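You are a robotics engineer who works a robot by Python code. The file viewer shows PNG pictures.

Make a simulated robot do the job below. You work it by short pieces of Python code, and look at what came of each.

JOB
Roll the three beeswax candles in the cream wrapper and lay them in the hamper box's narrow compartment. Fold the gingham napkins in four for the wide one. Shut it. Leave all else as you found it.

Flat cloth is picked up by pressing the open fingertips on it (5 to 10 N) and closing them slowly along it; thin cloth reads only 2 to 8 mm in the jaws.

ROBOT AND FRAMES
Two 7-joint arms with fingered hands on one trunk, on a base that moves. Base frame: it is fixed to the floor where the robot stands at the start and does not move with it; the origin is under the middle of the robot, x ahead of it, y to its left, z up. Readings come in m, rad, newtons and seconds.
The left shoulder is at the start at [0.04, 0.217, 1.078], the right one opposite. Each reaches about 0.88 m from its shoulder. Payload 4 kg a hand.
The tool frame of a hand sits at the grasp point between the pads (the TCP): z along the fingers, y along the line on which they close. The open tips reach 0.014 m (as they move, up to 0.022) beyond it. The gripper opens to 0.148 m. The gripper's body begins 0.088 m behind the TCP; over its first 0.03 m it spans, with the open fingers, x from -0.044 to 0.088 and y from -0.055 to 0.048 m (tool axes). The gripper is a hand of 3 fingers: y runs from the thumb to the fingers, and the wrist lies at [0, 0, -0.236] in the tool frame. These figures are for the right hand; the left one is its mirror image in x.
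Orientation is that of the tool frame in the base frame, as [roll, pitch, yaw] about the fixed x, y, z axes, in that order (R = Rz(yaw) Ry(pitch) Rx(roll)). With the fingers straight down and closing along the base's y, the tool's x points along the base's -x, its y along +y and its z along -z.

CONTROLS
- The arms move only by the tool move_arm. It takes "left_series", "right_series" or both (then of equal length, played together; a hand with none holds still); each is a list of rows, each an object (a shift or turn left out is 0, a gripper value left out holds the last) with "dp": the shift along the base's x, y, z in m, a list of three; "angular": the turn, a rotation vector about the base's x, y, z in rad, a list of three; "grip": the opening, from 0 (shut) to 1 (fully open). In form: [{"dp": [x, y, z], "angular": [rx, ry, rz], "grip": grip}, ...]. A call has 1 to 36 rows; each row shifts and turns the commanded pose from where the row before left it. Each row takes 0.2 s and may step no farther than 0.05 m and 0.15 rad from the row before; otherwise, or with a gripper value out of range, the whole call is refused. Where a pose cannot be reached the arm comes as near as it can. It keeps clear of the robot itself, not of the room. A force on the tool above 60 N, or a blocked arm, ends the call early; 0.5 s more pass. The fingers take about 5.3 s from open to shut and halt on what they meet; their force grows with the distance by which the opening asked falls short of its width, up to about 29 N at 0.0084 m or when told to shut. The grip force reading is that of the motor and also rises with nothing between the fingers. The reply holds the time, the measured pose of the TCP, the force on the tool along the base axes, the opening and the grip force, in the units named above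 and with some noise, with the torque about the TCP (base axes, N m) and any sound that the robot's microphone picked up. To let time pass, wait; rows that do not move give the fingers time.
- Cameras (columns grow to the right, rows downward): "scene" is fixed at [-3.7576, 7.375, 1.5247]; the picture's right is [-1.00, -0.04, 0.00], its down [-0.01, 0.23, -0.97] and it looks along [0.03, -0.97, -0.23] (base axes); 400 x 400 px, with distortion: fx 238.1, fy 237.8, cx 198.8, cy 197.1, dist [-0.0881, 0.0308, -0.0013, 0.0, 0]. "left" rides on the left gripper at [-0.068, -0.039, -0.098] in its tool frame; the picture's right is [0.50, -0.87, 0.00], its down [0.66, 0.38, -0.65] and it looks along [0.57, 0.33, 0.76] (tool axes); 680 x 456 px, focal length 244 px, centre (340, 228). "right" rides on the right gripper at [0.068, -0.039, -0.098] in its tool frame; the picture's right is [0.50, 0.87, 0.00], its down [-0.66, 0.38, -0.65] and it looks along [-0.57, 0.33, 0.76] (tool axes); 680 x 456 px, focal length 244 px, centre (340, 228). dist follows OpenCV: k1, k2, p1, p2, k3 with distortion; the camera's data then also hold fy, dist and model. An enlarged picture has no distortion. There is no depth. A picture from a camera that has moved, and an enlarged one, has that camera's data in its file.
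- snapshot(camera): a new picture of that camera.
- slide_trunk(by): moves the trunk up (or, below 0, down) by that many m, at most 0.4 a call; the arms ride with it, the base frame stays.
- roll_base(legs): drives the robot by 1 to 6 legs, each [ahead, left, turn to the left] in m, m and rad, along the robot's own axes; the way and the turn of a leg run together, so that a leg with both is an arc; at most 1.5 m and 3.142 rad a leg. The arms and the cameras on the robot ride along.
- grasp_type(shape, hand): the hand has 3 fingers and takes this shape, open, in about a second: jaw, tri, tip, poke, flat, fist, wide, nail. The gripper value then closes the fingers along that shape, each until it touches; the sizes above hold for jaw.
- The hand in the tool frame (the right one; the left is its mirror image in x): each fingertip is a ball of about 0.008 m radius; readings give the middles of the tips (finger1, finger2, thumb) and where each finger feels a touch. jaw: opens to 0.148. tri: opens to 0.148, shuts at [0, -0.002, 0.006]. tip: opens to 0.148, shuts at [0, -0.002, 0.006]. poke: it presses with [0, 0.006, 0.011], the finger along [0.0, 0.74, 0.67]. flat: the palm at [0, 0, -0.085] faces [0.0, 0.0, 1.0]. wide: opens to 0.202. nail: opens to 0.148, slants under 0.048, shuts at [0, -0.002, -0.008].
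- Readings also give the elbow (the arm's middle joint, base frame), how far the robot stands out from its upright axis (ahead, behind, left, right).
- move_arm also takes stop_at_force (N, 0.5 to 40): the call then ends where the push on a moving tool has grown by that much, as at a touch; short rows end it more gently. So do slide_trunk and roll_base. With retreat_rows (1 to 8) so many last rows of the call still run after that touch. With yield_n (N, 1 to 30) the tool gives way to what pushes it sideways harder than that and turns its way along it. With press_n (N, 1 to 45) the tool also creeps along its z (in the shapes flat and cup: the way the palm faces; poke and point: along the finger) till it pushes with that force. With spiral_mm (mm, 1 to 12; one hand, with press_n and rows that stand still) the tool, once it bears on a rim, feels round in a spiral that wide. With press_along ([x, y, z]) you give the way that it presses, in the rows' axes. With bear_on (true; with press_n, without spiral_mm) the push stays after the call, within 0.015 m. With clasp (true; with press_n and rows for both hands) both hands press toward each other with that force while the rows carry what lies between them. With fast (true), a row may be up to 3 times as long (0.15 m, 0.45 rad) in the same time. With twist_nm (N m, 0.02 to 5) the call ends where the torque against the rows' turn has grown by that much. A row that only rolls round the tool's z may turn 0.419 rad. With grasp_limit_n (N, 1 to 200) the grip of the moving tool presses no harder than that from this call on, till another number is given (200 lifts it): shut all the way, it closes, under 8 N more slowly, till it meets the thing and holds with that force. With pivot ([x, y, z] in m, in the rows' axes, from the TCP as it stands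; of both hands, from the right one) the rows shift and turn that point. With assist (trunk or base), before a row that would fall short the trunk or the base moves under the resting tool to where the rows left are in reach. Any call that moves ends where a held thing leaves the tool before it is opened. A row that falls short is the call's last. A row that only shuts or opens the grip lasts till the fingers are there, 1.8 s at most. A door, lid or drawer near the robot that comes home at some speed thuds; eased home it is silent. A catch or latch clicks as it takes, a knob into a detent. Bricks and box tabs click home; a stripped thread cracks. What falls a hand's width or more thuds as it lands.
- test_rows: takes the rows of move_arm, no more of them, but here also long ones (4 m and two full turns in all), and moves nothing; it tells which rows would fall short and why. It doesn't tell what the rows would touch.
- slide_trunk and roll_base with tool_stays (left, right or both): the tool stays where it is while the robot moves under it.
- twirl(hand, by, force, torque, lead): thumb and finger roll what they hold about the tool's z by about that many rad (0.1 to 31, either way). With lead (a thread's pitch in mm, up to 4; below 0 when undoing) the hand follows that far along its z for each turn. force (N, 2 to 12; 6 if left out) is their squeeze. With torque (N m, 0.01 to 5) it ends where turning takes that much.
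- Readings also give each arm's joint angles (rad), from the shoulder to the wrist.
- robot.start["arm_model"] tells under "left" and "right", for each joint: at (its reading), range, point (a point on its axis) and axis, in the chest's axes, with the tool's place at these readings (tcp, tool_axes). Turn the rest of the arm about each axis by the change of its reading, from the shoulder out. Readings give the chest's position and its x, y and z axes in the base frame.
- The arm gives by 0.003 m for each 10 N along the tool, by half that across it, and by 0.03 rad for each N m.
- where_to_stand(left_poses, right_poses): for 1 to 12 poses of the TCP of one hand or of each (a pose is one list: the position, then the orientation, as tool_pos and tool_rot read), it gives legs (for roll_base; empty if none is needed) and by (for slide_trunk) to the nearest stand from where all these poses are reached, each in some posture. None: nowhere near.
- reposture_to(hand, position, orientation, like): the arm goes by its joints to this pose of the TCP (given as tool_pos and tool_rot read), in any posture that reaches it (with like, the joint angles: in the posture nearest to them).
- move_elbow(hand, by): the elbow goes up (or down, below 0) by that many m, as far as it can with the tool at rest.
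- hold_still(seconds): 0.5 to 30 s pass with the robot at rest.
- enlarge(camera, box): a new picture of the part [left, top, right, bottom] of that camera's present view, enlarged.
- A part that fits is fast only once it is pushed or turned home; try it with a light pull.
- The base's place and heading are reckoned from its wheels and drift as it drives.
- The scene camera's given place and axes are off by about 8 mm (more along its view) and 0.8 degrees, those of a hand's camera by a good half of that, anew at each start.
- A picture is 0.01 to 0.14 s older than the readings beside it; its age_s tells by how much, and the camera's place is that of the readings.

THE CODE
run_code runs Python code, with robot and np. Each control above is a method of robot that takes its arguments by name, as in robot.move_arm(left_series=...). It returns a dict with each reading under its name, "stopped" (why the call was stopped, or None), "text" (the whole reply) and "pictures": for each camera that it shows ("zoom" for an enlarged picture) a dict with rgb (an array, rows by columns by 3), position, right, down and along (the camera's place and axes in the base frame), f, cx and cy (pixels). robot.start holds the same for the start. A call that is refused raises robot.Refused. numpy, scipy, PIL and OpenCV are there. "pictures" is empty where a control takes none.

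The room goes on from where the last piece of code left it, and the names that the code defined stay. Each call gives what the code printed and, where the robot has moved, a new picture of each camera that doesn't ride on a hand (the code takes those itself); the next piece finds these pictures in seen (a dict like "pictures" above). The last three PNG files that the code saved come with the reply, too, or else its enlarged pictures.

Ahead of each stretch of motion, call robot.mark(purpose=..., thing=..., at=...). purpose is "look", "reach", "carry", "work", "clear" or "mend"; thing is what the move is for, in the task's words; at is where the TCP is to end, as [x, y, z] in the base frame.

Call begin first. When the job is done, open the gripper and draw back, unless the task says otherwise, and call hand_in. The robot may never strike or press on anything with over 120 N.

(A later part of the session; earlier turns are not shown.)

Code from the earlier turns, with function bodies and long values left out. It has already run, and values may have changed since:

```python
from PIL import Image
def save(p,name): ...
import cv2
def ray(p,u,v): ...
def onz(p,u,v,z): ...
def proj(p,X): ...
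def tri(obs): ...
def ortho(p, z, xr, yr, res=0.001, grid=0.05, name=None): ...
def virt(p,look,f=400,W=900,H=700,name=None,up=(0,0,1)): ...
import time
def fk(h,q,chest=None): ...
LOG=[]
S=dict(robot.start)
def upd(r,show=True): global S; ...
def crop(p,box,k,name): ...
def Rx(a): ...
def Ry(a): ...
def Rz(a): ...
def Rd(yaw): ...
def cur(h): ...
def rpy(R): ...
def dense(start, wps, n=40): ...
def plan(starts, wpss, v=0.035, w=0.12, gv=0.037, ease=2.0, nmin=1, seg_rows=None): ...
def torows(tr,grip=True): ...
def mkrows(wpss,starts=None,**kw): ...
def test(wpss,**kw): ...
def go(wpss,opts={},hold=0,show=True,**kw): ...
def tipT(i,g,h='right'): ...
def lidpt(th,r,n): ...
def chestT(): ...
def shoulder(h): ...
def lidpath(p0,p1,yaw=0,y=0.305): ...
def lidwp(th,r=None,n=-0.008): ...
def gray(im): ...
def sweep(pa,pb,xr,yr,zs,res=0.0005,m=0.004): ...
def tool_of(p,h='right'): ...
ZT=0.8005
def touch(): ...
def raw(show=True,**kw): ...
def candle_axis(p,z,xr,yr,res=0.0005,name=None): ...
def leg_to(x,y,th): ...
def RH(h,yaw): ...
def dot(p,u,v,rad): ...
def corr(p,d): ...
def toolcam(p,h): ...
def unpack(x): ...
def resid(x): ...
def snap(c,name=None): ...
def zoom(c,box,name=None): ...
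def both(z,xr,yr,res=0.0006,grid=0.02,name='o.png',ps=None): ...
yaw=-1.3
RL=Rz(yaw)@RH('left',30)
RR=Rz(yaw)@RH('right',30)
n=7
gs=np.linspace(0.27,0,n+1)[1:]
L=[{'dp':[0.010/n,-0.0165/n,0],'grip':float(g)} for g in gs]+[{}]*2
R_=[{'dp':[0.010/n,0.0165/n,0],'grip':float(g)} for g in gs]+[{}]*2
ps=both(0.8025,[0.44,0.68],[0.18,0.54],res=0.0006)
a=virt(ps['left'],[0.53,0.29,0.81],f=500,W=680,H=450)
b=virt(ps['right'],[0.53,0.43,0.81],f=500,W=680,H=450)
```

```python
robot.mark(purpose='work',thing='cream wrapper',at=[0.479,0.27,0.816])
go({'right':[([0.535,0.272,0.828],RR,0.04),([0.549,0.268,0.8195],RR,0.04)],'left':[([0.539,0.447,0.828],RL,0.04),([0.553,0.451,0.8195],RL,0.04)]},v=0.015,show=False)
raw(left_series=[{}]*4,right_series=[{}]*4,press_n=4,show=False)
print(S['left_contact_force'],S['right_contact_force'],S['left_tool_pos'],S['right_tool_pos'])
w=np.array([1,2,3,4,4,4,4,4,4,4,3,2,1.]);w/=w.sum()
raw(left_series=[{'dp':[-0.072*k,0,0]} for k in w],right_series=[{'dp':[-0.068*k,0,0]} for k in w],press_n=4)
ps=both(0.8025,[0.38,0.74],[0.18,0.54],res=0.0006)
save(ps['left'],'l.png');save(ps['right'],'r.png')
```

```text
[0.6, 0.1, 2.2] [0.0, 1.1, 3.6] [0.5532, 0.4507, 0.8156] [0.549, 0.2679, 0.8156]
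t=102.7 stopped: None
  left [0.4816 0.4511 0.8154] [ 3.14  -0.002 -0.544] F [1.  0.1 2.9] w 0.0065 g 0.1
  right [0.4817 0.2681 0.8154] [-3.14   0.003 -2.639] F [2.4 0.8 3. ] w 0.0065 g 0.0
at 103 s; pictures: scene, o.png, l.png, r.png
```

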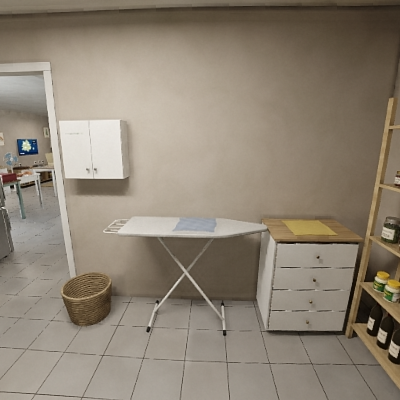

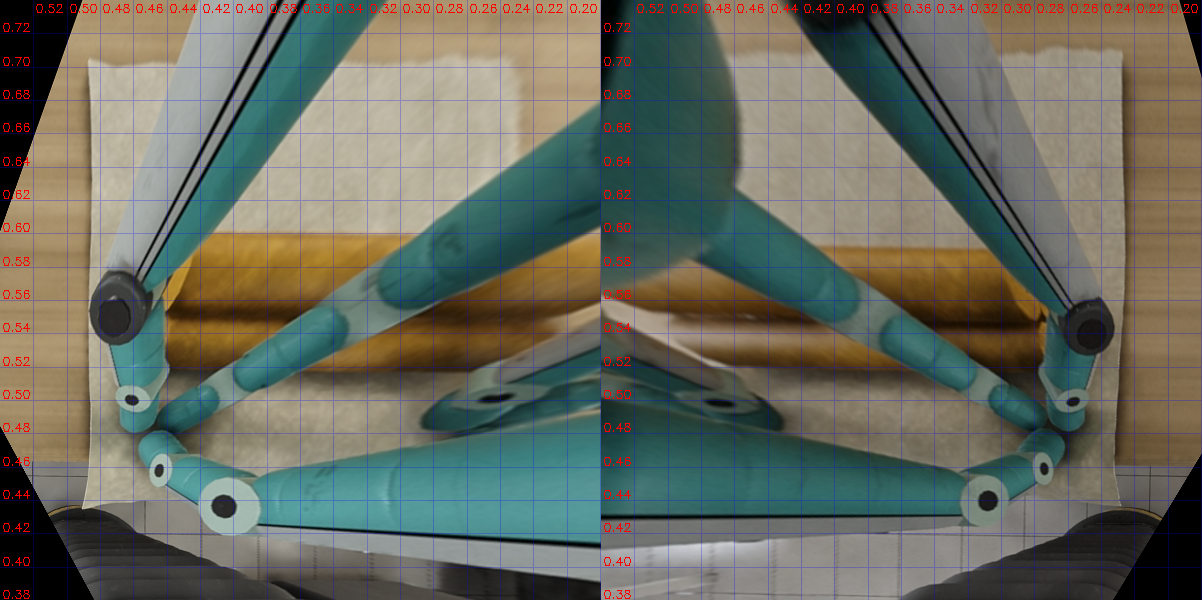

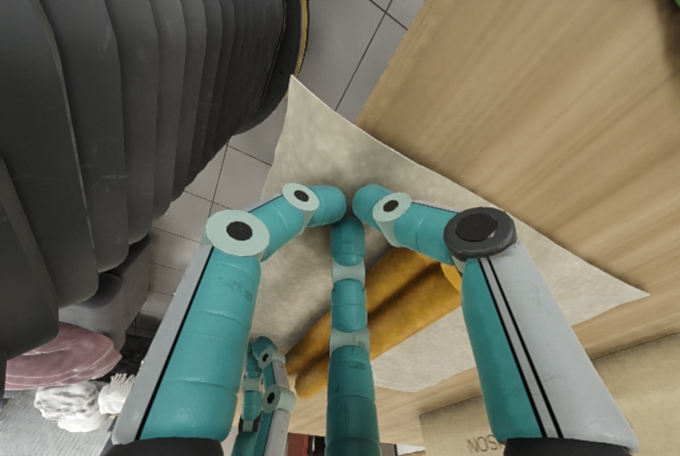

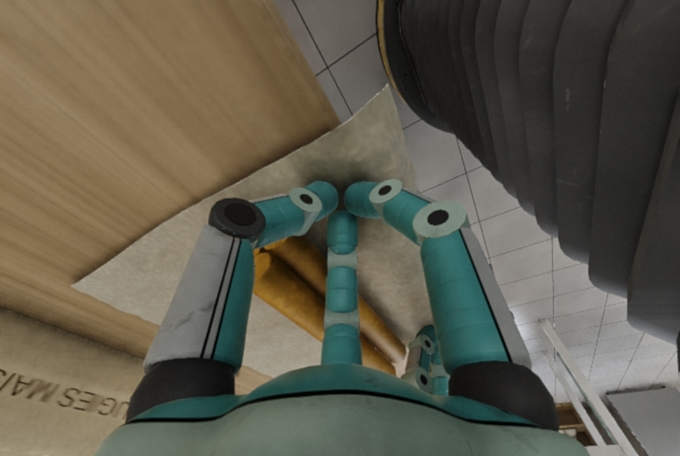

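```python
def sgn(h): return 1 if h=='right' else -1
def Rside(h,p,roll,yaw0=120,az=0):
    # fingers point inward (toward the other hand), p from vertical; roll turns the top forward (+x)
    s=sgn(h);R=Rz(s*az)@Rx(s*p)@RH(h,yaw0)
    return R@Rz(s*roll)
def tcp_for(h,tip,R,i,g): return np.array(tip)-R@tipT(i,g,h)
def pin(R,P): return np.array(P)-R@np.array([0,0,0.006])
for h in('right','left'):
    R=Rside(h,50,0);print(h,R[:,2],[R@tipT(i,0.4,h) for i in range(3)],R@np.array([sgn(h)*0.068,-0.039,-0.098]))
    R=Rside(h,50,90);print(h,R[:,2],[R@tipT(i,0.4,h) for i in range(3)])
yc={'right':0.246,'left':0.471}
def seq(h,p=50,yaw0=120,i=0):
    s=sgn(h);R=Rside(h,p,0,yaw0);c=cur(h)
    w=[(c[0]+[-0.005,-s*0.01,0.035],c[1],0.1),(tcp_for(h,[0.44,yc[h]-s*0.06,0.83],R,i,0.35),Rside(h,p-10,10,yaw0),0.35),(tcp_for(h,[0.449,yc[h]-s*0.045,0.778],R,i,0.4),R,0.4),(tcp_for(h,[0.449,yc[h],0.778],R,i,0.4),R,0.4),(tcp_for(h,[0.449,yc[h],0.803],R,i,0),R,0)]
    y=yc[h]+s*0.005
    for P,ro in [((0.468,0.85),45),((0.515,0.872),90),((0.55,0.85),140)]:
        R=Rside(h,p,ro,yaw0);w.append((pin(R,[P[0],y,P[1]]),R,0))
    return w
test({h:seq(h) for h in yc});
```

```text
right [ 0.      0.766  -0.6428] [array([-0.    , -0.0196, -0.0327]), array([-0.0326,  0.0167,  0.0105]), array([0.0326, 0.0167, 0.0105])] [ 0.0678 -0.1004  0.0328]
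right [ 0.      0.766  -0.6428] [array([-0.0376,  0.0046, -0.0039]), array([0.0188, 0.0255, 0.0211]), array([ 0.0188, -0.0163, -0.0288])]
left [ 0.     -0.766  -0.6428] [array([-0.    ,  0.0196, -0.0327]), array([-0.0326, -0.0167,  0.0105]), array([ 0.0326, -0.0167,  0.0105])] [0.0678 0.1004 0.0328]
left [ 0.     -0.766  -0.6428] [array([-0.0376, -0.0046, -0.0039]), array([ 0.0188, -0.0255,  0.0211]), array([ 0.0188,  0.0163, -0.0288])]
rows 51 left hand would fall short: row 6, 7, 8, 9 (row 6: joint 4 at its end (1 is at the shoulder); short by 0.008 m and 0.122 rad; another posture of the arm reaches the last pose; with assist the robot looks for a place from which the rows are in reach)
right hand would fall short: row 6, 7, 8 (row 6: joint 4 at its end (1 is at the shoulder); short by 0.01 m and 0.157 rad; another posture of the arm reaches the last pose; with assist the robot looks for a place from which the rows are in reach)
left fingertips at the last pose, as now bent (base frame): [[0.543, 0.46, 0.855], [0.561, 0.464, 0.85], [0.546, 0.473, 0.841]]
right fingertips at the last pose, as now bent (base frame): [[0.543, 0.257, 0.855], [0.56, 0.253, 0.85], [0.546, 0.245, 0.84]]
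at 103 s; pictures: scene
```

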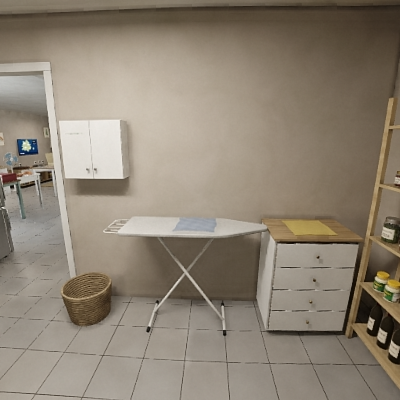

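```python
def seq(h,p=50,i=0):
    s=sgn(h);R=Rside(h,p,0);c=cur(h)
    w=[(c[0]+[0,-s*0.005,0.02],Rside(h,5,0,36),0.1),(c[0]+[-0.005,-s*0.03,0.045],Rside(h,20,0,65),0.2),(c[0]+[-0.02,-s*0.055,0.04],Rside(h,38,0,95),0.3),(tcp_for(h,[0.449,yc[h]-s*0.05,0.795],R,i,0.4),R,0.4)]
    w+=[(tcp_for(h,[0.449,yc[h]-s*0.03,0.778],R,i,0.4),R,0.4),(tcp_for(h,[0.449,yc[h],0.778],R,i,0.4),R,0.4),(tcp_for(h,[0.449,yc[h],0.803],R,i,0),R,0)]
    y=yc[h]+s*0.005
    for P,ro in [((0.468,0.85),45),((0.515,0.872),90),((0.55,0.85),140)]:
        R=Rside(h,p,ro);w.append((pin(R,[P[0],y,P[1]]),R,0))
    return w
W={h:seq(h) for h in yc}
r=test(W)
if 'every row is in reach' in r['text']:
    robot.mark(purpose='reach',thing='cream wrapper',at=list(map(float,W['right'][6][0])))
    go({h:W[h][:4] for h in W},v=0.03,w=0.12)
    print(S['left_elbow'],S['right_elbow'])
    ps={'left':snap('left','l.png'),'right':snap('right','r.png')}
    a=virt(ps['left'],[0.48,0.42,0.80],f=450,W=680,H=500);b=virt(ps['right'],[0.48,0.30,0.80],f=450,W=680,H=500)
    Image.fromarray(np.hstack([a['rgb'],b['rgb']])).save('v.png')
```

```text
rows 51 every row is in reach
left fingertips at the last pose, as now bent (base frame): [[0.543, 0.461, 0.855], [0.561, 0.465, 0.85], [0.546, 0.473, 0.841]]
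right fingertips at the last pose, as now bent (base frame): [[0.543, 0.257, 0.855], [0.56, 0.253, 0.85], [0.545, 0.244, 0.84]]
rows 18
t=106.8 stopped: None
  left [0.4485 0.5021 0.8262] [-2.606 -0.726 -2.302] F [-4.4 -3.5  0.1] w 0.0585 g 0.0
  right [0.4482 0.2157 0.8265] [-2.606  0.722 -0.838] F [-0.2 -0.8 -0.5] w 0.0589 g 0.1
   err right [-0.0008  0.0001 -0.0012] 0.24 q [ 1.24  1.26 -1.57  2.32 -1.48  0.81  0.02]
   err left [-0.0005  0.0007 -0.0015] 0.09 q [ 0.96  1.22 -1.24  2.33 -1.6   0.92  0.08]
    ["left joints allow a turn about the tool's z of: [2.967, -2.793]", "right joints allow a turn about the tool's z of: [2.967, -2.967]"]
[0.29, 0.914, 1.0] [0.292, -0.192, 1.033]
at 107 s; pictures: scene, l.png, r.png, v.png
```

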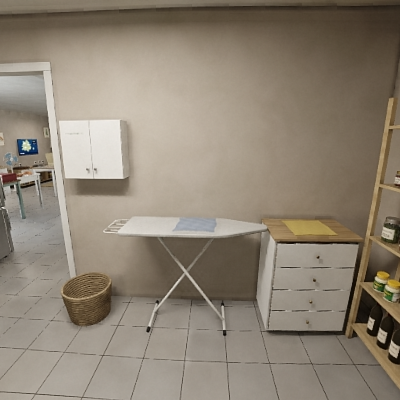

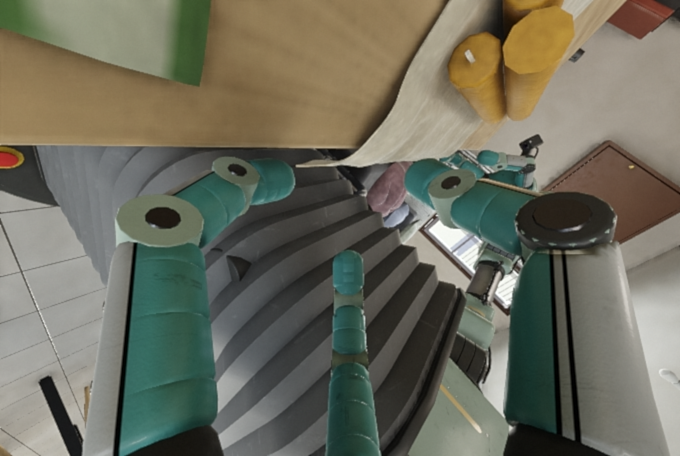

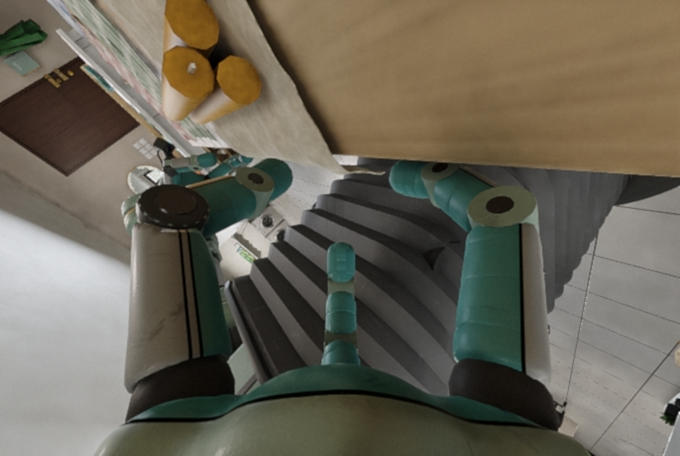

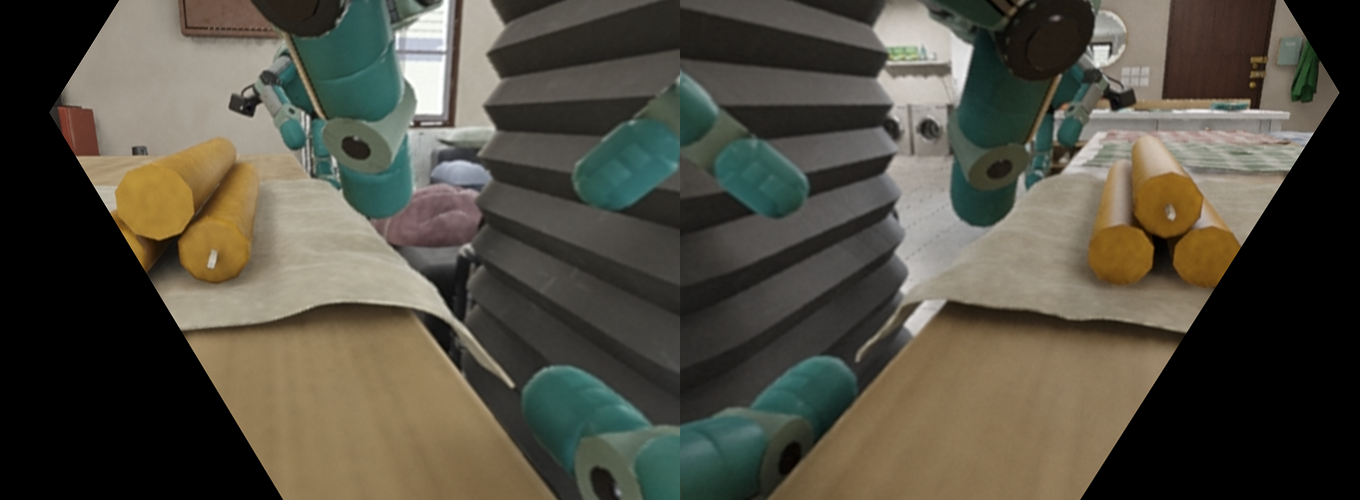

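```python
print(LOG[-1]['text'])
r=upd(robot.hold_still(seconds=0.5));print(r['left_moment'],r['right_moment'])
def ony(p,u,v,y):
    o,d=ray(p,u,v);return o+d*(y-o[1])/d[1]
def side(p,y,xr,zr,res=0.0003,grid=0.01,name=None):
    xs=np.arange(xr[0],xr[1],res);zs=np.arange(zr[1],zr[0],-res)
    Z,X=np.meshgrid(zs,xs,indexing='ij')
    uv,d=proj(p,np.stack([X,np.full_like(X,y),Z],-1));uv[d<=0.01]=-10
    im=np.ascontiguousarray(cv2.remap(np.asarray(p['rgb']).astype(np.uint8),uv[...,0].astype(np.float32),uv[...,1].astype(np.float32),cv2.INTER_CUBIC));ov=im.copy()
    for k,x in enumerate(np.arange(np.ceil(xr[0]/grid)*grid,xr[1],grid)):
        c=int(round((x-xr[0])/res));cv2.line(ov,(c,0),(c,im.shape[0]),(0,0,255),1)
        if k%2==0:
            for q in(im,ov):cv2.putText(q,'%.2f'%x,(c+2,12),0,0.4,(255,0,0),1)
    for z in np.arange(np.ceil(zr[0]/grid)*grid,zr[1],grid):
        rr=int(round((zr[1]-z)/res));cv2.line(ov,(0,rr),(im.shape[1],rr),(0,0,255),1)
        for q in(im,ov):cv2.putText(q,'%.2f'%z,(2,rr-2),0,0.4,(255,0,0),1)
    im=cv2.addWeighted(im,0.8,ov,0.2,0)
    if name: Image.fromarray(im).save(name)
    return im
zl=zoom('left',[250,0,600,235]);zr=zoom('right',[130,0,480,235])
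Image.fromarray(np.hstack([side(zl,0.487,[0.41,0.59],[0.76,0.86]),side(zr,0.231,[0.41,0.59],[0.76,0.86])])).save('a.png')
Image.fromarray(np.hstack([side(zl,0.453,[0.41,0.59],[0.76,0.86]),side(zr,0.265,[0.41,0.59],[0.76,0.86])])).save('b.png')
print(onz(ps['left'],100,146,ZT),onz(ps['left'],300,148,ZT),onz(ps['right'],400,159,ZT),onz(ps['right'],600,173,ZT))
```

```text
clock: 106.8
left_tool_pos: [0.4485, 0.5021, 0.8262]
left_tool_rot: [-2.606, -0.726, -2.302]
left_contact_force: [-4.4, -3.5, 0.1]
left_moment: [0.43, -0.55, 0.52]
left_width: 0.0585
left_grasp_force: 0.0
left_shape: jaw
left_fingertips: [[-0.0334, 0.0187, 0.0061], [0.0322, 0.0182, 0.0057], [0.0003, -0.0383, 0.0054]]
left_joint angles: [0.962, 1.223, -1.237, 2.332, -1.599, 0.925, 0.084]
left_elbow: [0.29, 0.914, 1.0]
right_tool_pos: [0.4482, 0.2157, 0.8265]
right_tool_rot: [-2.606, 0.722, -0.838]
right_contact_force: [-0.2, -0.8, -0.5]
right_moment: [0.15, 0.01, 0.03]
right_width: 0.0589
right_grasp_force: 0.1
right_shape: jaw
right_fingertips: [[0.032, 0.0187, 0.0059], [-0.0318, 0.0191, 0.0052], [-0.0004, -0.0377, 0.0061]]
right_joint angles: [1.239, 1.264, -1.569, 2.321, -1.478, 0.806, 0.024]
right_elbow: [0.292, -0.192, 1.033]
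left joints allow a turn about the tool's z of: [2.967, -2.793]
right joints allow a turn about the tool's z of: [2.967, -2.967]
trunk travel left (down, up): [-0.248, 0.258]
robot x, y, heading: [0.1205, 0.3647, -0.005]
stands out: [0.42, 0.28, 0.62, 0.62]
chest position: [0.1235, 0.3638, 1.0771]
chest axes: [[1.0, -0.0007, -0.003], [0.0007, 1.0, 0.0], [0.003, 0.0, 1.0]]
t=107.4 stopped: None
  left [0.4485 0.5019 0.8263] [-2.607 -0.728 -2.3  ] F [-4.5 -3.6  0.1] w 0.0585 g 0.1
  right [0.4484 0.2153 0.8263] [-2.608  0.723 -0.841] F [-0.1 -0.8 -0.3] w 0.0589 g 0.0
[0.44, -0.57, 0.54] [0.15, 0.03, 0.05]
[0.4701 0.5799 0.8005] [0.4699 0.5238 0.8005] [0.4652 0.1892 0.8005] [0.4636 0.1283 0.8005]
at 107 s; pictures: scene, a.png, b.png
```

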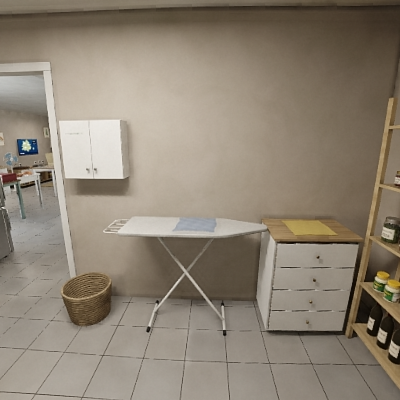

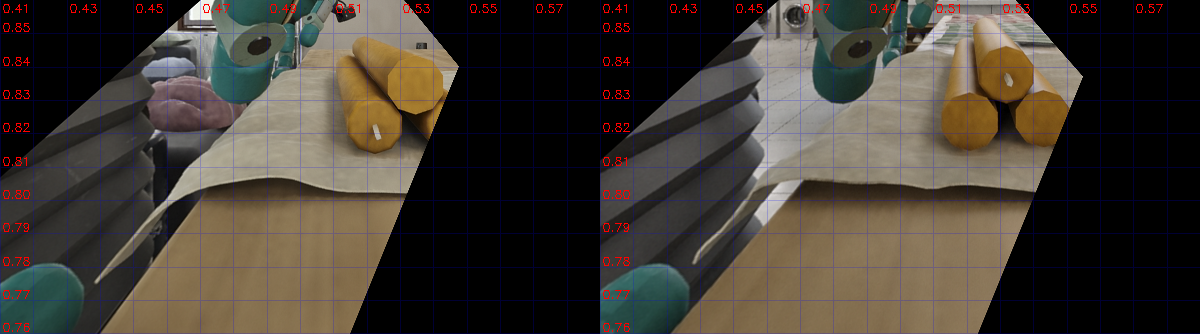

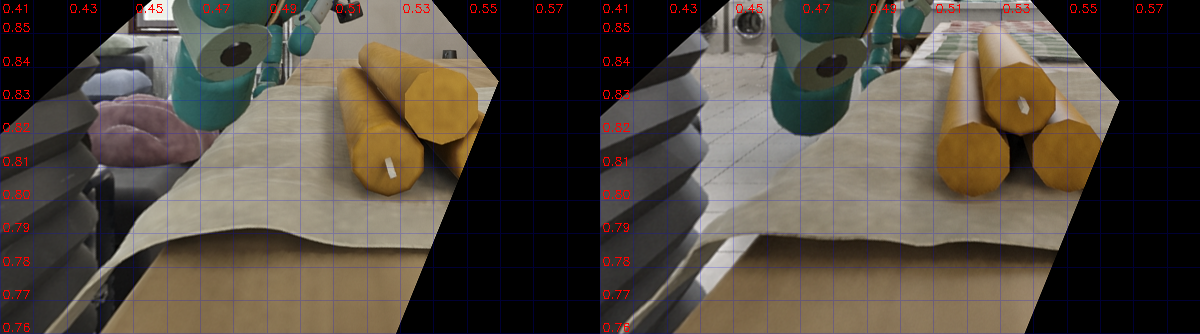

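```python
from scipy.optimize import minimize
def elastica(L,lg,th0,discs,ground,n=30,thc=np.pi,p0=(0,0.001)):
    ds=L/n
    def shape(th): return np.array(p0)+np.r_[[[0,0]],np.cumsum(ds*np.c_[np.cos(th),np.sin(th)],0)]
    def E(th):
        P=shape(th);d=np.diff(np.r_[thc,th]);e=0.5*lg**3*(d@d+d[0]**2)/ds+ds*(P[1:,1]+P[:-1,1]).sum()/2
        for cx,cz,r in discs: e+=20*np.sum(np.maximum(0,r-np.hypot(P[:,0]-cx,P[:,1]-cz))**2)
        e+=20*np.sum(np.maximum(0,ground(P))**2)
        return e*1e4
    s=minimize(E,th0(np.linspace(0,L,n)),method='L-BFGS-B',options=dict(maxiter=2000,maxfun=200000));return shape(s.x)
tab=lambda P:np.minimum(0.001-P[:,1],P[:,0]+0.055)
for lg in (0.016,0.02,0.024,0.028):
    P=elastica(0.096,lg,lambda s:np.pi+0*s,[],tab,n=48)
    print(lg,'tip',P[-1]+[0.523,0.8005],'hump',P[:,1].max())
discs=[(0,0.013,0.012),(0.028,0.013,0.012),(0.014,0.029,0.012)]
im=np.full((400,1200,3),255,np.uint8)
for j,L in enumerate((0.096,0.11,0.125)):
    for lg,col in zip((0.016,0.02,0.024,0.028),[(255,0,0),(0,160,0),(0,0,255),(0,0,0)]):
        P=elastica(L,lg,lambda s:np.pi-np.interp(s,[0,0.028,0.05,0.075,0.13],[0,2.2,2.2,3.9,4.2]),discs,lambda P:0.001-P[:,1])
        print(L,lg,P[-1])
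        cv2.polylines(im,[np.c_[200+400*j+P[:,0]*2500,350-P[:,1]*2500].astype(np.int32)],False,col,1)
    for cx,cz,r in discs: cv2.circle(im,(int(200+400*j+cx*2500),int(350-cz*2500)),27,(200,150,0),1)
Image.fromarray(im).save('a.png')
```

```text
0.016 tip [0.4571 0.7609] hump 0.0024099390781779015
0.02 tip [0.4502 0.7627] hump 0.0017205222030777503
0.024 tip [0.4434 0.767 ] hump 0.0018267004762796705
0.028 tip [0.4379 0.7722] hump 0.0018301937750358655
0.096 0.016 [-0.096   0.0009]
0.096 0.02 [-0.096   0.0009]
0.096 0.024 [-0.096   0.0009]
0.096 0.028 [-0.096   0.0009]
0.11 0.016 [0.0457 0.0032]
0.11 0.02 [0.0447 0.0083]
0.11 0.024 [-0.11    0.0009]
0.11 0.028 [-0.11    0.0009]
0.125 0.016 [0.0642 0.0006]
0.125 0.02 [0.0566 0.0006]
0.125 0.024 [0.0523 0.0008]
0.125 0.028 [0.0521 0.0024]
at 107 s; pictures: a.png
```

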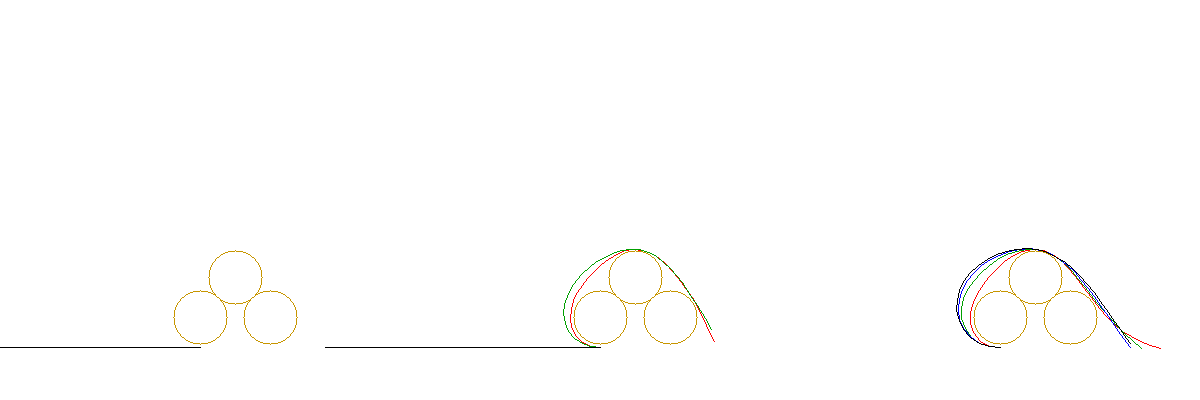

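```python
def flap_sim(L,lg,mu,discs,n=24,T=2.5,sign=1):
    # simple 2D chain with bending, gravity, contact and Coulomb friction (my own model)
    ds=L/n;g=9.81;B=lg**3*g;m=ds
    # start: pulled tight over the discs
    from scipy.spatial import ConvexHull
    pts=np.vstack([np.c_[cx+(r+0.0003)*np.cos(np.linspace(0,2*np.pi,200)),cz+(r+0.0003)*np.sin(np.linspace(0,2*np.pi,200))] for cx,cz,r in discs])
    hp=pts[ConvexHull(pts).vertices][::-1];k=np.argmin(np.hypot(hp[:,0],hp[:,1]));hp=np.roll(hp,-k,0)
    s=np.r_[0,np.cumsum(np.linalg.norm(np.diff(hp,axis=0),axis=1))]
    ss=np.minimum(np.arange(n+1)*ds,0.105);P=np.c_[np.interp(ss,s,hp[:,0]),np.interp(ss,s,hp[:,1])];P[:,1]-=np.maximum(0,np.arange(n+1)*ds-0.105)*0.7;P[:,0]+=np.maximum(0,np.arange(n+1)*ds-0.105)*0.7
    P=np.r_[[P[0]+[ds,0]],P];V=np.zeros_like(P)
    ks=4*B/ds**3;dt=0.25*np.sqrt(m/(ks*2));kc=ks
    for it in range(int(T/dt)):
        e=np.diff(P,axis=0);l=np.linalg.norm(e,axis=1);t=e/l[:,None];nn=np.c_[-t[:,1],t[:,0]]
        F=np.zeros_like(P);F[:,1]-=m*g;f=(ks*(l-ds))[:,None]*t;F[:-1]+=f;F[1:]-=f
        a=np.arctan2(t[:-1,0]*t[1:,1]-t[:-1,1]*t[1:,0],(t[:-1]*t[1:]).sum(1));M=B*a/ds
        tq=np.zeros(len(e));tq[1:]-=M;tq[:-1]+=M;f=(tq/l)[:,None]*nn;F[1:]+=f;F[:-1]-=f
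        V+=dt*(F/m-25*V)
        for cx,cz,r in discs+[(0,-100+0.001,100)]:
            d=P-[cx,cz];dist=np.linalg.norm(d,axis=1);pen=r-dist;i=pen>0
            if i.any():
                N=d[i]/dist[i,None];J=kc*pen[i]*dt/m;V[i]+=N*J[:,None];Tn=np.c_[-N[:,1],N[:,0]];vt=(V[i]*Tn).sum(1)
                V[i]-=Tn*np.clip(vt,-mu*J,mu*J)[:,None]
        V[:2]=0;P+=dt*V
    return P
discs=[(0,0.013,0.012),(0.024,0.013,0.012),(0.012,0.031,0.012)]
t0=time.time()
for L in (0.096,0.102,0.112):
    print(L,[(lg,mu,np.round(flap_sim(L,lg,mu,discs,n=16,T=1.2)[-1],3).tolist()) for lg in (0.02,0.025,0.03) for mu in (0.5,1.0)],round(time.time()-t0))
```

```text
0.096 [(0.02, 0.5, [0.04, 0.022]), (0.02, 1.0, [0.04, 0.021]), (0.025, 0.5, [0.042, 0.036]), (0.025, 1.0, [0.045, 0.033]), (0.03, 0.5, [-0.096, 0.001]), (0.03, 1.0, [0.036, 0.045])] 3
0.102 [(0.02, 0.5, [0.038, 0.012]), (0.02, 1.0, [0.038, 0.012]), (0.025, 0.5, [0.046, 0.024]), (0.025, 1.0, [0.047, 0.022]), (0.03, 0.5, [-0.102, 0.001]), (0.03, 1.0, [0.049, 0.036])] 6
0.112 [(0.02, 0.5, [0.041, 0.001]), (0.02, 1.0, [0.041, 0.001]), (0.025, 0.5, [0.045, 0.006]), (0.025, 1.0, [0.045, 0.006]), (0.03, 0.5, [0.053, 0.018]), (0.03, 1.0, [0.055, 0.017])] 8
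at 107 s; pictures: none, as the robot has not moved
```

```python
xc={'right':0.450,'left':0.4535};yc={'right':0.2445,'left':0.4735}
def W1(h):
    s=sgn(h);R=Rside(h,50,0)
    return [(tcp_for(h,[xc[h]-0.001,yc[h]-s*0.035,0.772],R,0,0.5),R,0.5),(tcp_for(h,[xc[h],yc[h]-s*0.012,0.767],R,0,0.5),R,0.5),(tcp_for(h,[xc[h],yc[h],0.769],R,0,0.5),R,0.5)]
robot.mark(purpose='reach',thing='cream wrapper',at=[0.45,0.25,0.81])
r=go({h:W1(h) for h in xc},v=0.008,opts=dict(stop_at_force=6));touch()
ps={'left':snap('left'),'right':snap('right')}
a=virt(ps['left'],[0.46,0.47,0.795],f=550,W=680,H=500);b=virt(ps['right'],[0.46,0.25,0.795],f=550,W=680,H=500)
Image.fromarray(np.hstack([a['rgb'],b['rgb']])).save('v.png')
```

```text
rows 10
t=110.7 stopped: None
  left [0.4531 0.4485 0.8075] [-2.599 -0.723 -2.307] F [-4.2 -2.3 -0.6] w 0.0737 g 0.0
  right [0.4495 0.2689 0.8071] [-2.607  0.724 -0.841] F [-0.1 -1.2 -1.4] w 0.0737 g 0.1
   err right [-0.0005  0.0001 -0.0002] 0.14 q [ 1.2   1.1  -1.6   2.35 -1.74  0.73  0.34]
   err left [-0.0004 -0.0007  0.0002] 0.27 q [ 0.98  1.06 -1.31  2.34 -1.84  0.89  0.34]
    ["left joints allow a turn about the tool's z of: [3.316, -2.793]", "right joints allow a turn about the tool's z of: [2.618, -3.316]"]
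[]
at 111 s; pictures: scene, v.png
```

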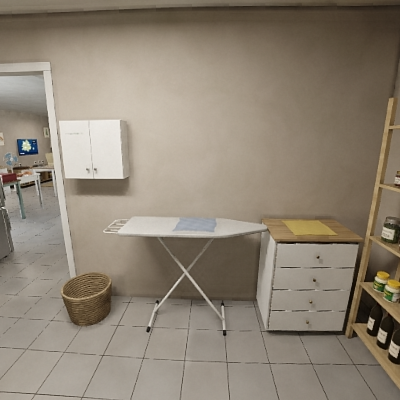

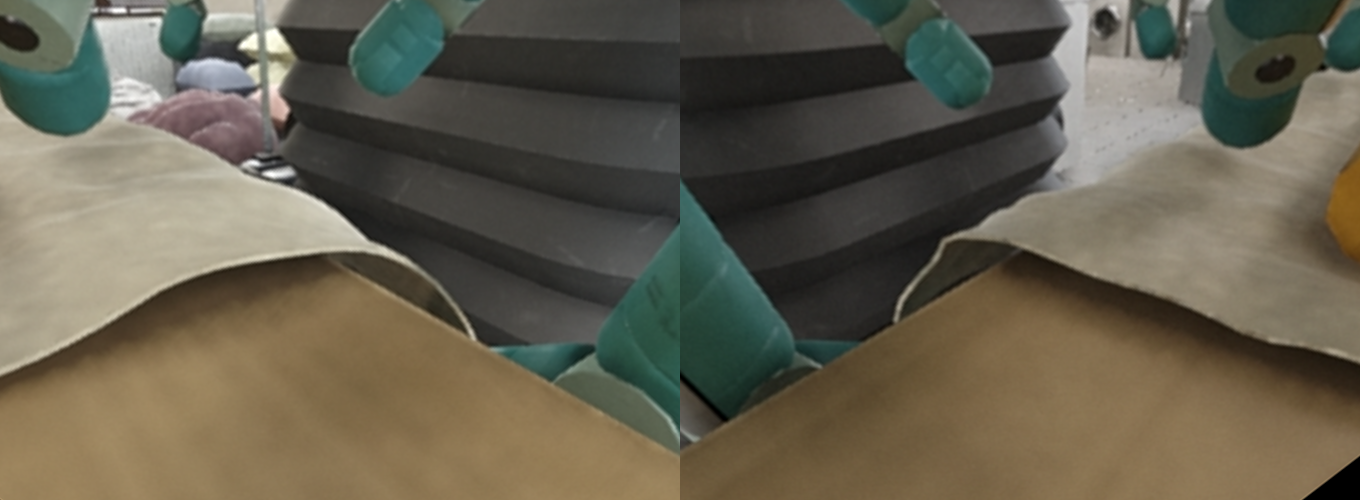

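```python
robot.mark(purpose='work',thing='cream wrapper',at=[0.45,0.25,0.815])
def W2(h):
    R=Rside(h,50,0)
    return [(tcp_for(h,[xc[h],yc[h],0.790],R,0,0.25),R,0.25),(tcp_for(h,[xc[h],yc[h],0.806],R,0,0.0),R,0.0)]
r=go({h:W2(h) for h in xc},v=0.008,gv=0.036,ease=0,hold=2,opts=dict(grasp_limit_n=15));touch()
print(S['left_fingertips'],S['right_fingertips'])
ps={'left':snap('left'),'right':snap('right')}
a=virt(ps['left'],[0.46,0.47,0.805],f=600,W=680,H=500);b=virt(ps['right'],[0.46,0.25,0.805],f=600,W=680,H=500)
Image.fromarray(np.hstack([a['rgb'],b['rgb']])).save('v.png')
```

```text
rows 16
t=114.4 stopped: None
  left [0.4539 0.4732 0.8158] [-2.599 -0.723 -2.306] F [-3.8 -3.  -0.7] w 0.0 g 14.5
  right [0.4504 0.245  0.8161] [-2.601  0.731 -0.838] F [-0.1 -0.6 -0.8] w 0.0 g 15.6
   err right [ 0.0004 -0.      0.0001] 0.36 q [ 1.21  1.18 -1.57  2.33 -1.6   0.76  0.18]
   err left [ 0.0004  0.0002 -0.0002] 0.26 q [ 0.98  1.13 -1.29  2.34 -1.72  0.9   0.22]
    ["left joints allow a turn about the tool's z of: [3.142, -2.793]", "right joints allow a turn about the tool's z of: [2.793, -3.142]"]
[]
[[-0.0079, 0.0062, 0.0076], [0.006, 0.0025, 0.0091], [0.0001, -0.0066, 0.0079]] [[0.0082, 0.0052, 0.0079], [-0.0055, 0.0028, 0.008], [0.0005, -0.0061, 0.0071]]
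at 114 s; pictures: scene, v.png
```

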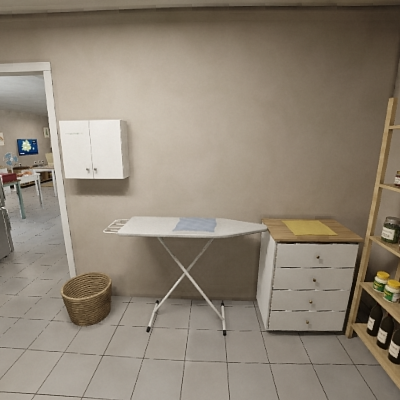

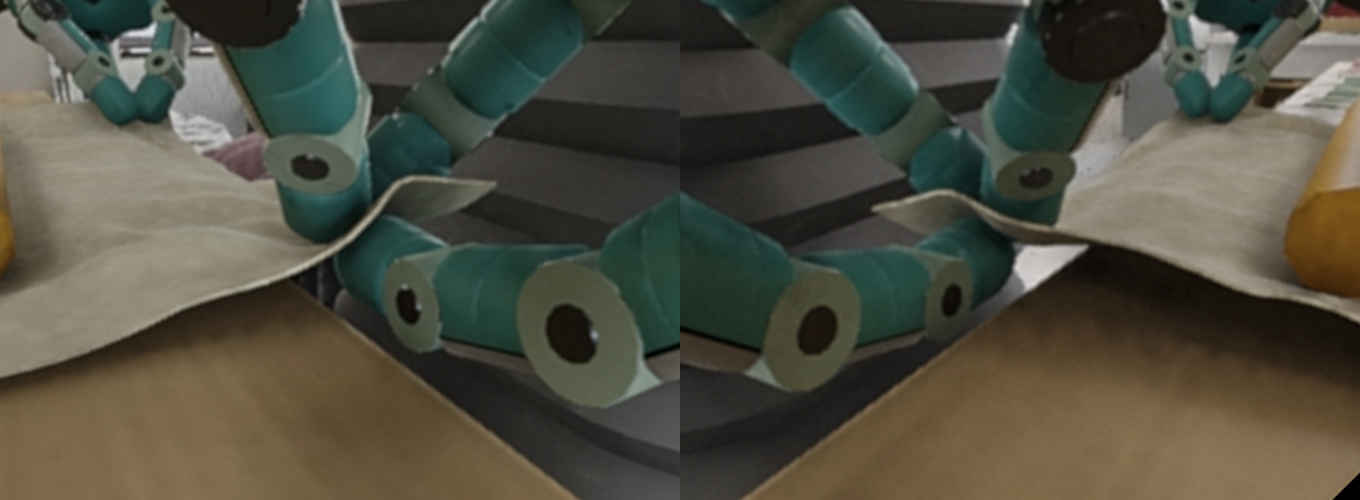

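```python
yp={'right':0.249,'left':0.4695};dx={'right':0.0,'left':0.004}
def W3(h,L): 
    out=[]
    for x,z,ro in L:
        R=Rside(h,50,ro);out.append((pin(R,[x+dx[h],yp[h],z]),R))
    return out
L1=[(0.458,0.826,12),(0.475,0.844,35),(0.507,0.859,80)];L2=[(0.532,0.856,115),(0.548,0.847,145)]
r=test({h:W3(h,L1+L2) for h in xc})
robot.mark(purpose='work',thing='cream wrapper',at=[0.548,0.249,0.85])
go({h:W3(h,L1) for h in xc},v=0.01,w=0.12)
ps={'left':snap('left'),'right':snap('right')}
a=virt(ps['left'],[0.52,0.44,0.835],f=450,W=680,H=560);b=virt(ps['right'],[0.52,0.28,0.835],f=450,W=680,H=560)
Image.fromarray(np.hstack([a['rgb'],b['rgb']])).save('v.png')
```

```text
rows 24 every row is in reach
left fingertips at the last pose, as now bent (base frame): [[0.548, 0.463, 0.852], [0.559, 0.468, 0.846], [0.55, 0.471, 0.842]]
right fingertips at the last pose, as now bent (base frame): [[0.543, 0.256, 0.851], [0.554, 0.251, 0.845], [0.545, 0.247, 0.842]]
rows 14
t=119.6 stopped: None
  left [0.5111 0.4738 0.8628] [ 2.395 -0.511 -0.49 ] F [-4.8 -2.6  0.1] w 0.0 g 14.9
  right [0.5067 0.2448 0.8624] [ 2.403  0.508 -2.648] F [-0.5 -0.8 -1. ] w 0.0 g 14.8
   err right [-0.0003  0.0004 -0.0005] 0.41 q [ 1.35  1.1  -1.52  2.18 -1.44  0.91  1.47]
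   err left [ 0.0001 -0.0003 -0.0001] 0.41 q [ 1.11  1.05 -1.2   2.17 -1.58  1.07  1.51]
    ["left joints allow a turn about the tool's z of: [4.363, -1.396]", "right joints allow a turn about the tool's z of: [1.571, -4.363]"]
at 120 s; pictures: scene, v.png
```

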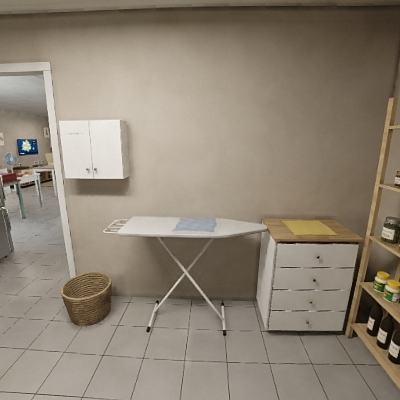

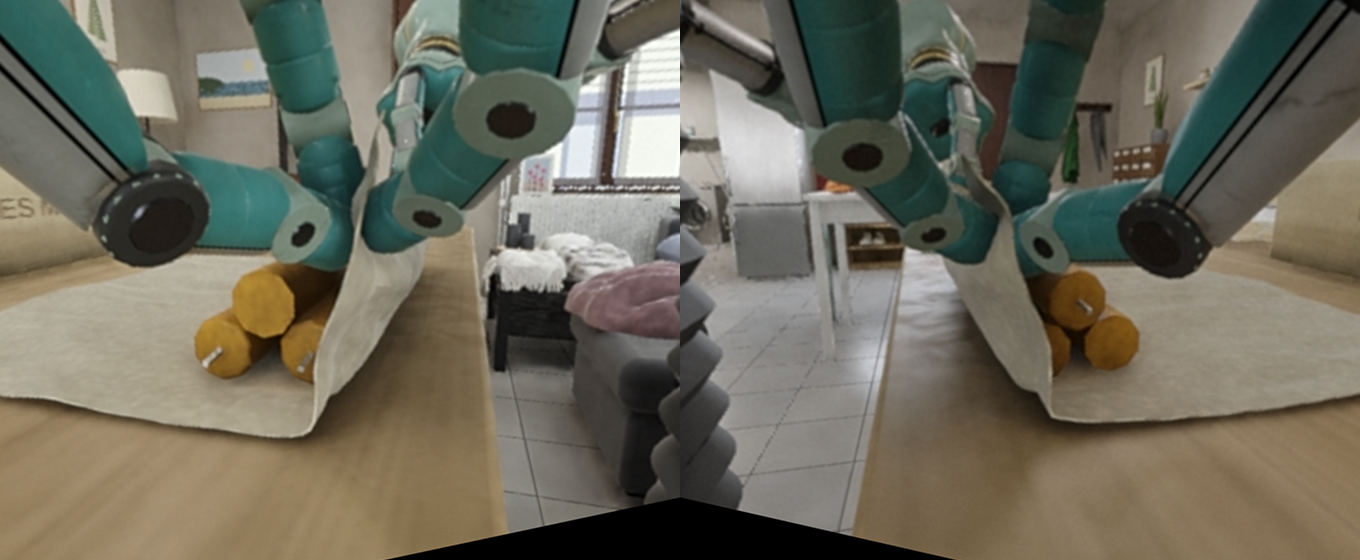

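```python
def sides(yl,yr,xr,zr,name='a.png',res=0.0003,ps=None):
    ps=ps or {'left':snap('left'),'right':snap('right')}
    Image.fromarray(np.hstack([side(ps['left'],yl,xr,zr,res),side(ps['right'],yr,xr,zr,res)])).save(name);return ps
sides(0.454,0.266,[0.46,0.64],[0.785,0.89],'b.png')
go({h:W3(h,L2) for h in xc},v=0.008,w=0.12)
ps=sides(0.454,0.266,[0.46,0.64],[0.785,0.89])
a=virt(ps['left'],[0.54,0.44,0.825],f=550,W=680,H=560);b=virt(ps['right'],[0.54,0.28,0.825],f=550,W=680,H=560)
Image.fromarray(np.hstack([a['rgb'],b['rgb']])).save('v.png')
```

```text
rows 12
t=124.0 stopped: None
  left [0.5523 0.4741 0.8511] [2.314 0.332 0.284] F [-4.6 -3.1  0.1] w 0.0 g 14.8
  right [0.5481 0.2436 0.8504] [ 2.318 -0.325  2.85 ] F [ 0.1 -1.3 -0.9] w 0.0 g 14.7
   err right [ 0.0001 -0.0008 -0.0005] 0.27 q [ 1.4   1.03 -1.6   2.02 -1.33  0.9   2.46]
   err left [0.0003 0.     0.0002] 0.42 q [ 1.11  0.98 -1.2   2.01 -1.55  1.12  2.51]
    ["left joints allow a turn about the tool's z of: [5.411, -0.524]", "right joints allow a turn about the tool's z of: [0.524, -5.411]"]
at 124 s; pictures: scene, b.png, a.png, v.png
```

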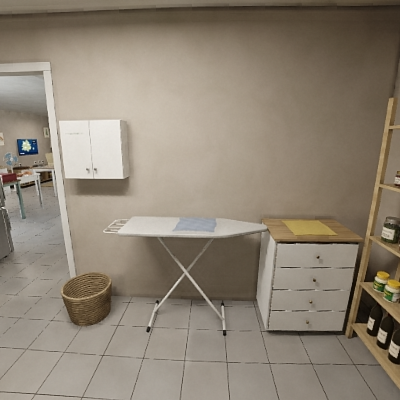

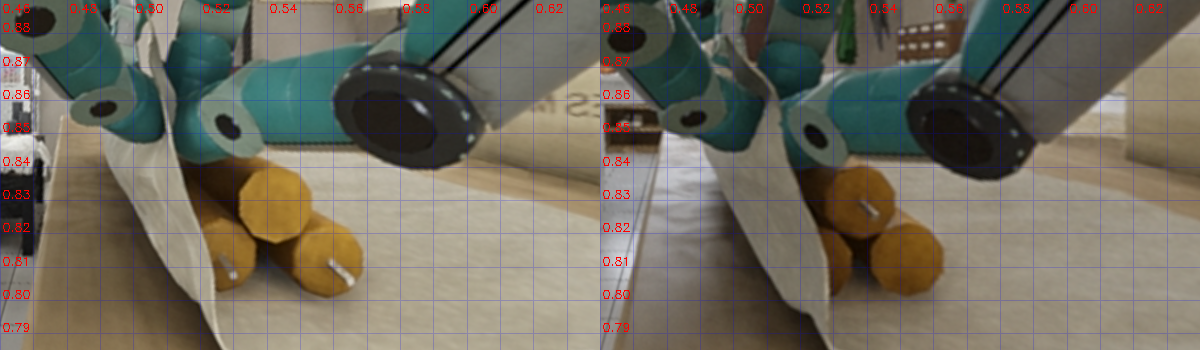

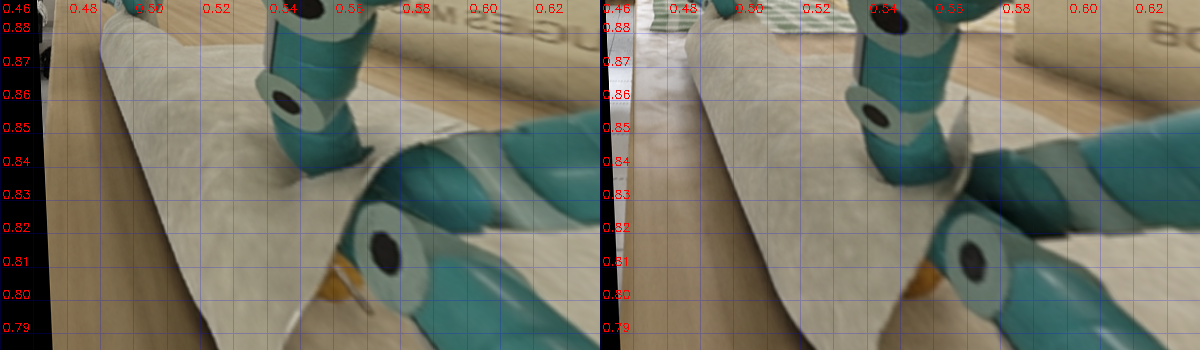

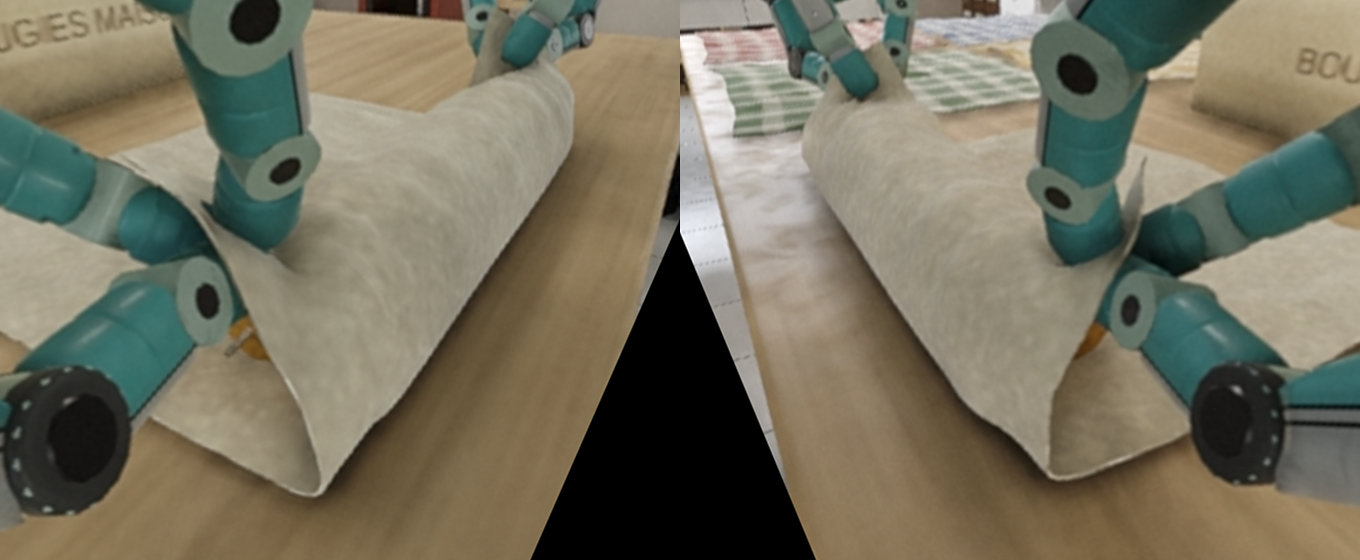

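```python
go({h:W3(h,[(0.558,0.839,168)]) for h in xc},v=0.004,w=0.1)
ps={'left':snap('left'),'right':snap('right')}
a=virt(ps['left'],[0.54,0.42,0.825],f=550,W=680,H=560);b=virt(ps['right'],[0.54,0.30,0.825],f=550,W=680,H=560)
Image.fromarray(np.hstack([a['rgb'],b['rgb']])).save('v.png')
print(S['left_fingertips'],S['right_fingertips'])
for h in xc:
    c=cur(h);print(h,[c[0]+c[1]@np.array(t) for t in S[h+'_fingertips']])
```

```text
rows 7
t=127.1 stopped: None
  left [0.5613 0.4741 0.8426] [2.471 0.606 0.627] F [-5.1 -2.9 -0.3] w 0.0 g 15.0
  right [0.5583 0.245  0.8435] [ 2.468 -0.604  2.522] F [-0.1 -0.4 -0.8] w 0.0 g 14.4
   err right [0.0003 0.0006 0.0006] 0.1 q [ 1.41  1.01 -1.62  1.98 -1.3   0.89  2.82]
   err left [-0.0007  0.     -0.0003] 0.34 q [ 1.1   0.96 -1.21  1.97 -1.56  1.12  2.9 ]
    ["left joints allow a turn about the tool's z of: [5.76, 0.0]", "right joints allow a turn about the tool's z of: [0.175, -5.76]"]
[[-0.0051, 0.0069, 0.0077], [0.0074, 0.0026, 0.0084], [0.0006, -0.005, 0.0066]] [[0.0073, 0.0061, 0.0088], [-0.006, 0.0034, 0.0073], [-0.0001, -0.0051, 0.0073]]
right [array([0.5579, 0.2579, 0.8451]), array([0.5649, 0.2492, 0.8371]), array([0.5546, 0.2483, 0.8361])]
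left [array([0.5631, 0.4628, 0.8441]), array([0.5682, 0.4701, 0.8343]), array([0.558 , 0.4715, 0.8355])]
at 127 s; pictures: scene, v.png
```

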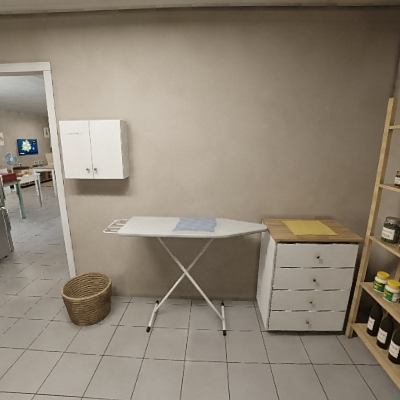

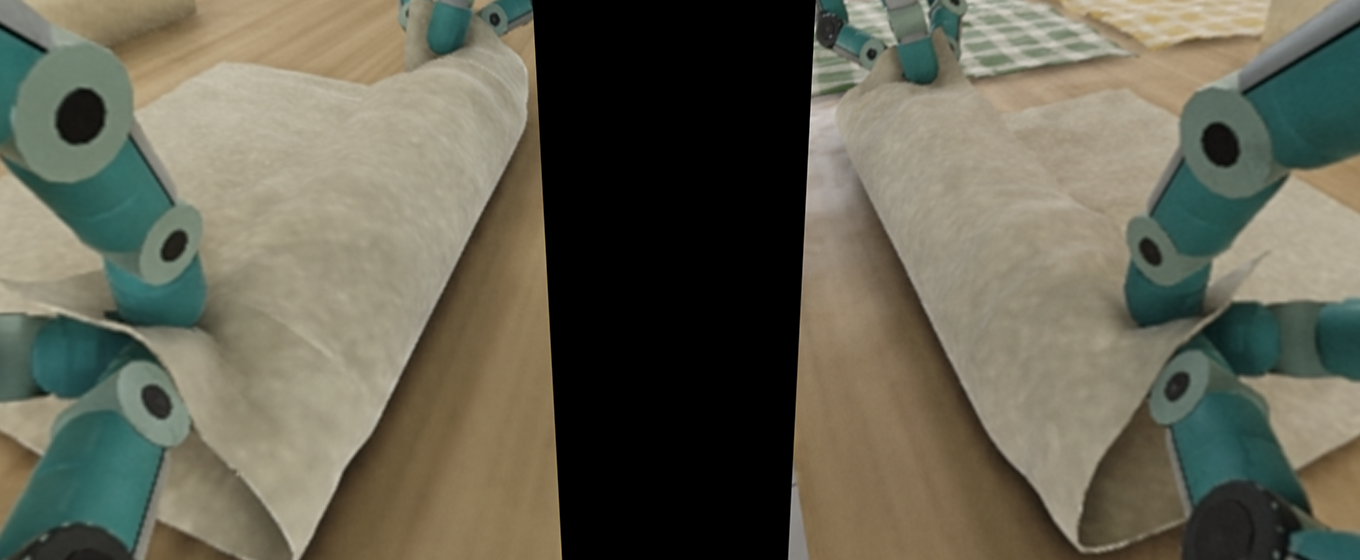

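```python
c=cur('right')
robot.mark(purpose='clear',thing='cream wrapper',at=[0.57,0.195,0.86])
go({'right':[(c[0]+[0,-0.004,-0.003],c[1],0.12),(c[0]+[0.002,-0.028,-0.002],c[1],0.2),(c[0]+[0.012,-0.05,0.015],Rside('right',46,155),0.25)]},v=0.012,ease=1)
ps={'left':snap('left'),'right':snap('right')}
a=virt(ps['left'],[0.55,0.36,0.825],f=550,W=680,H=560);b=virt(ps['right'],[0.55,0.30,0.825],f=650,W=680,H=560)
Image.fromarray(np.hstack([a['rgb'],b['rgb']])).save('v.png')
side(ps['right'],0.232,[0.47,0.73],[0.785,0.87],name='a.png');
```

```text
rows 9
t=129.4 stopped: None
  left [0.5614 0.474  0.8425] [2.471 0.604 0.625] F [-3.8 -3.3 -0.1] w 0.0 g 14.8
  right [0.57   0.1945 0.8588] [ 2.437 -0.426  2.695] F [-0.3 -0.8 -1.2] w 0.0374 g 0.0
   err right [-0.0003 -0.0005  0.0003] 0.33 q [ 1.46  1.07 -1.59  1.9  -1.31  1.09  2.46]
    ["right joints allow a turn about the tool's z of: [0.524, -5.411]"]
at 129 s; pictures: scene, v.png, a.png
```

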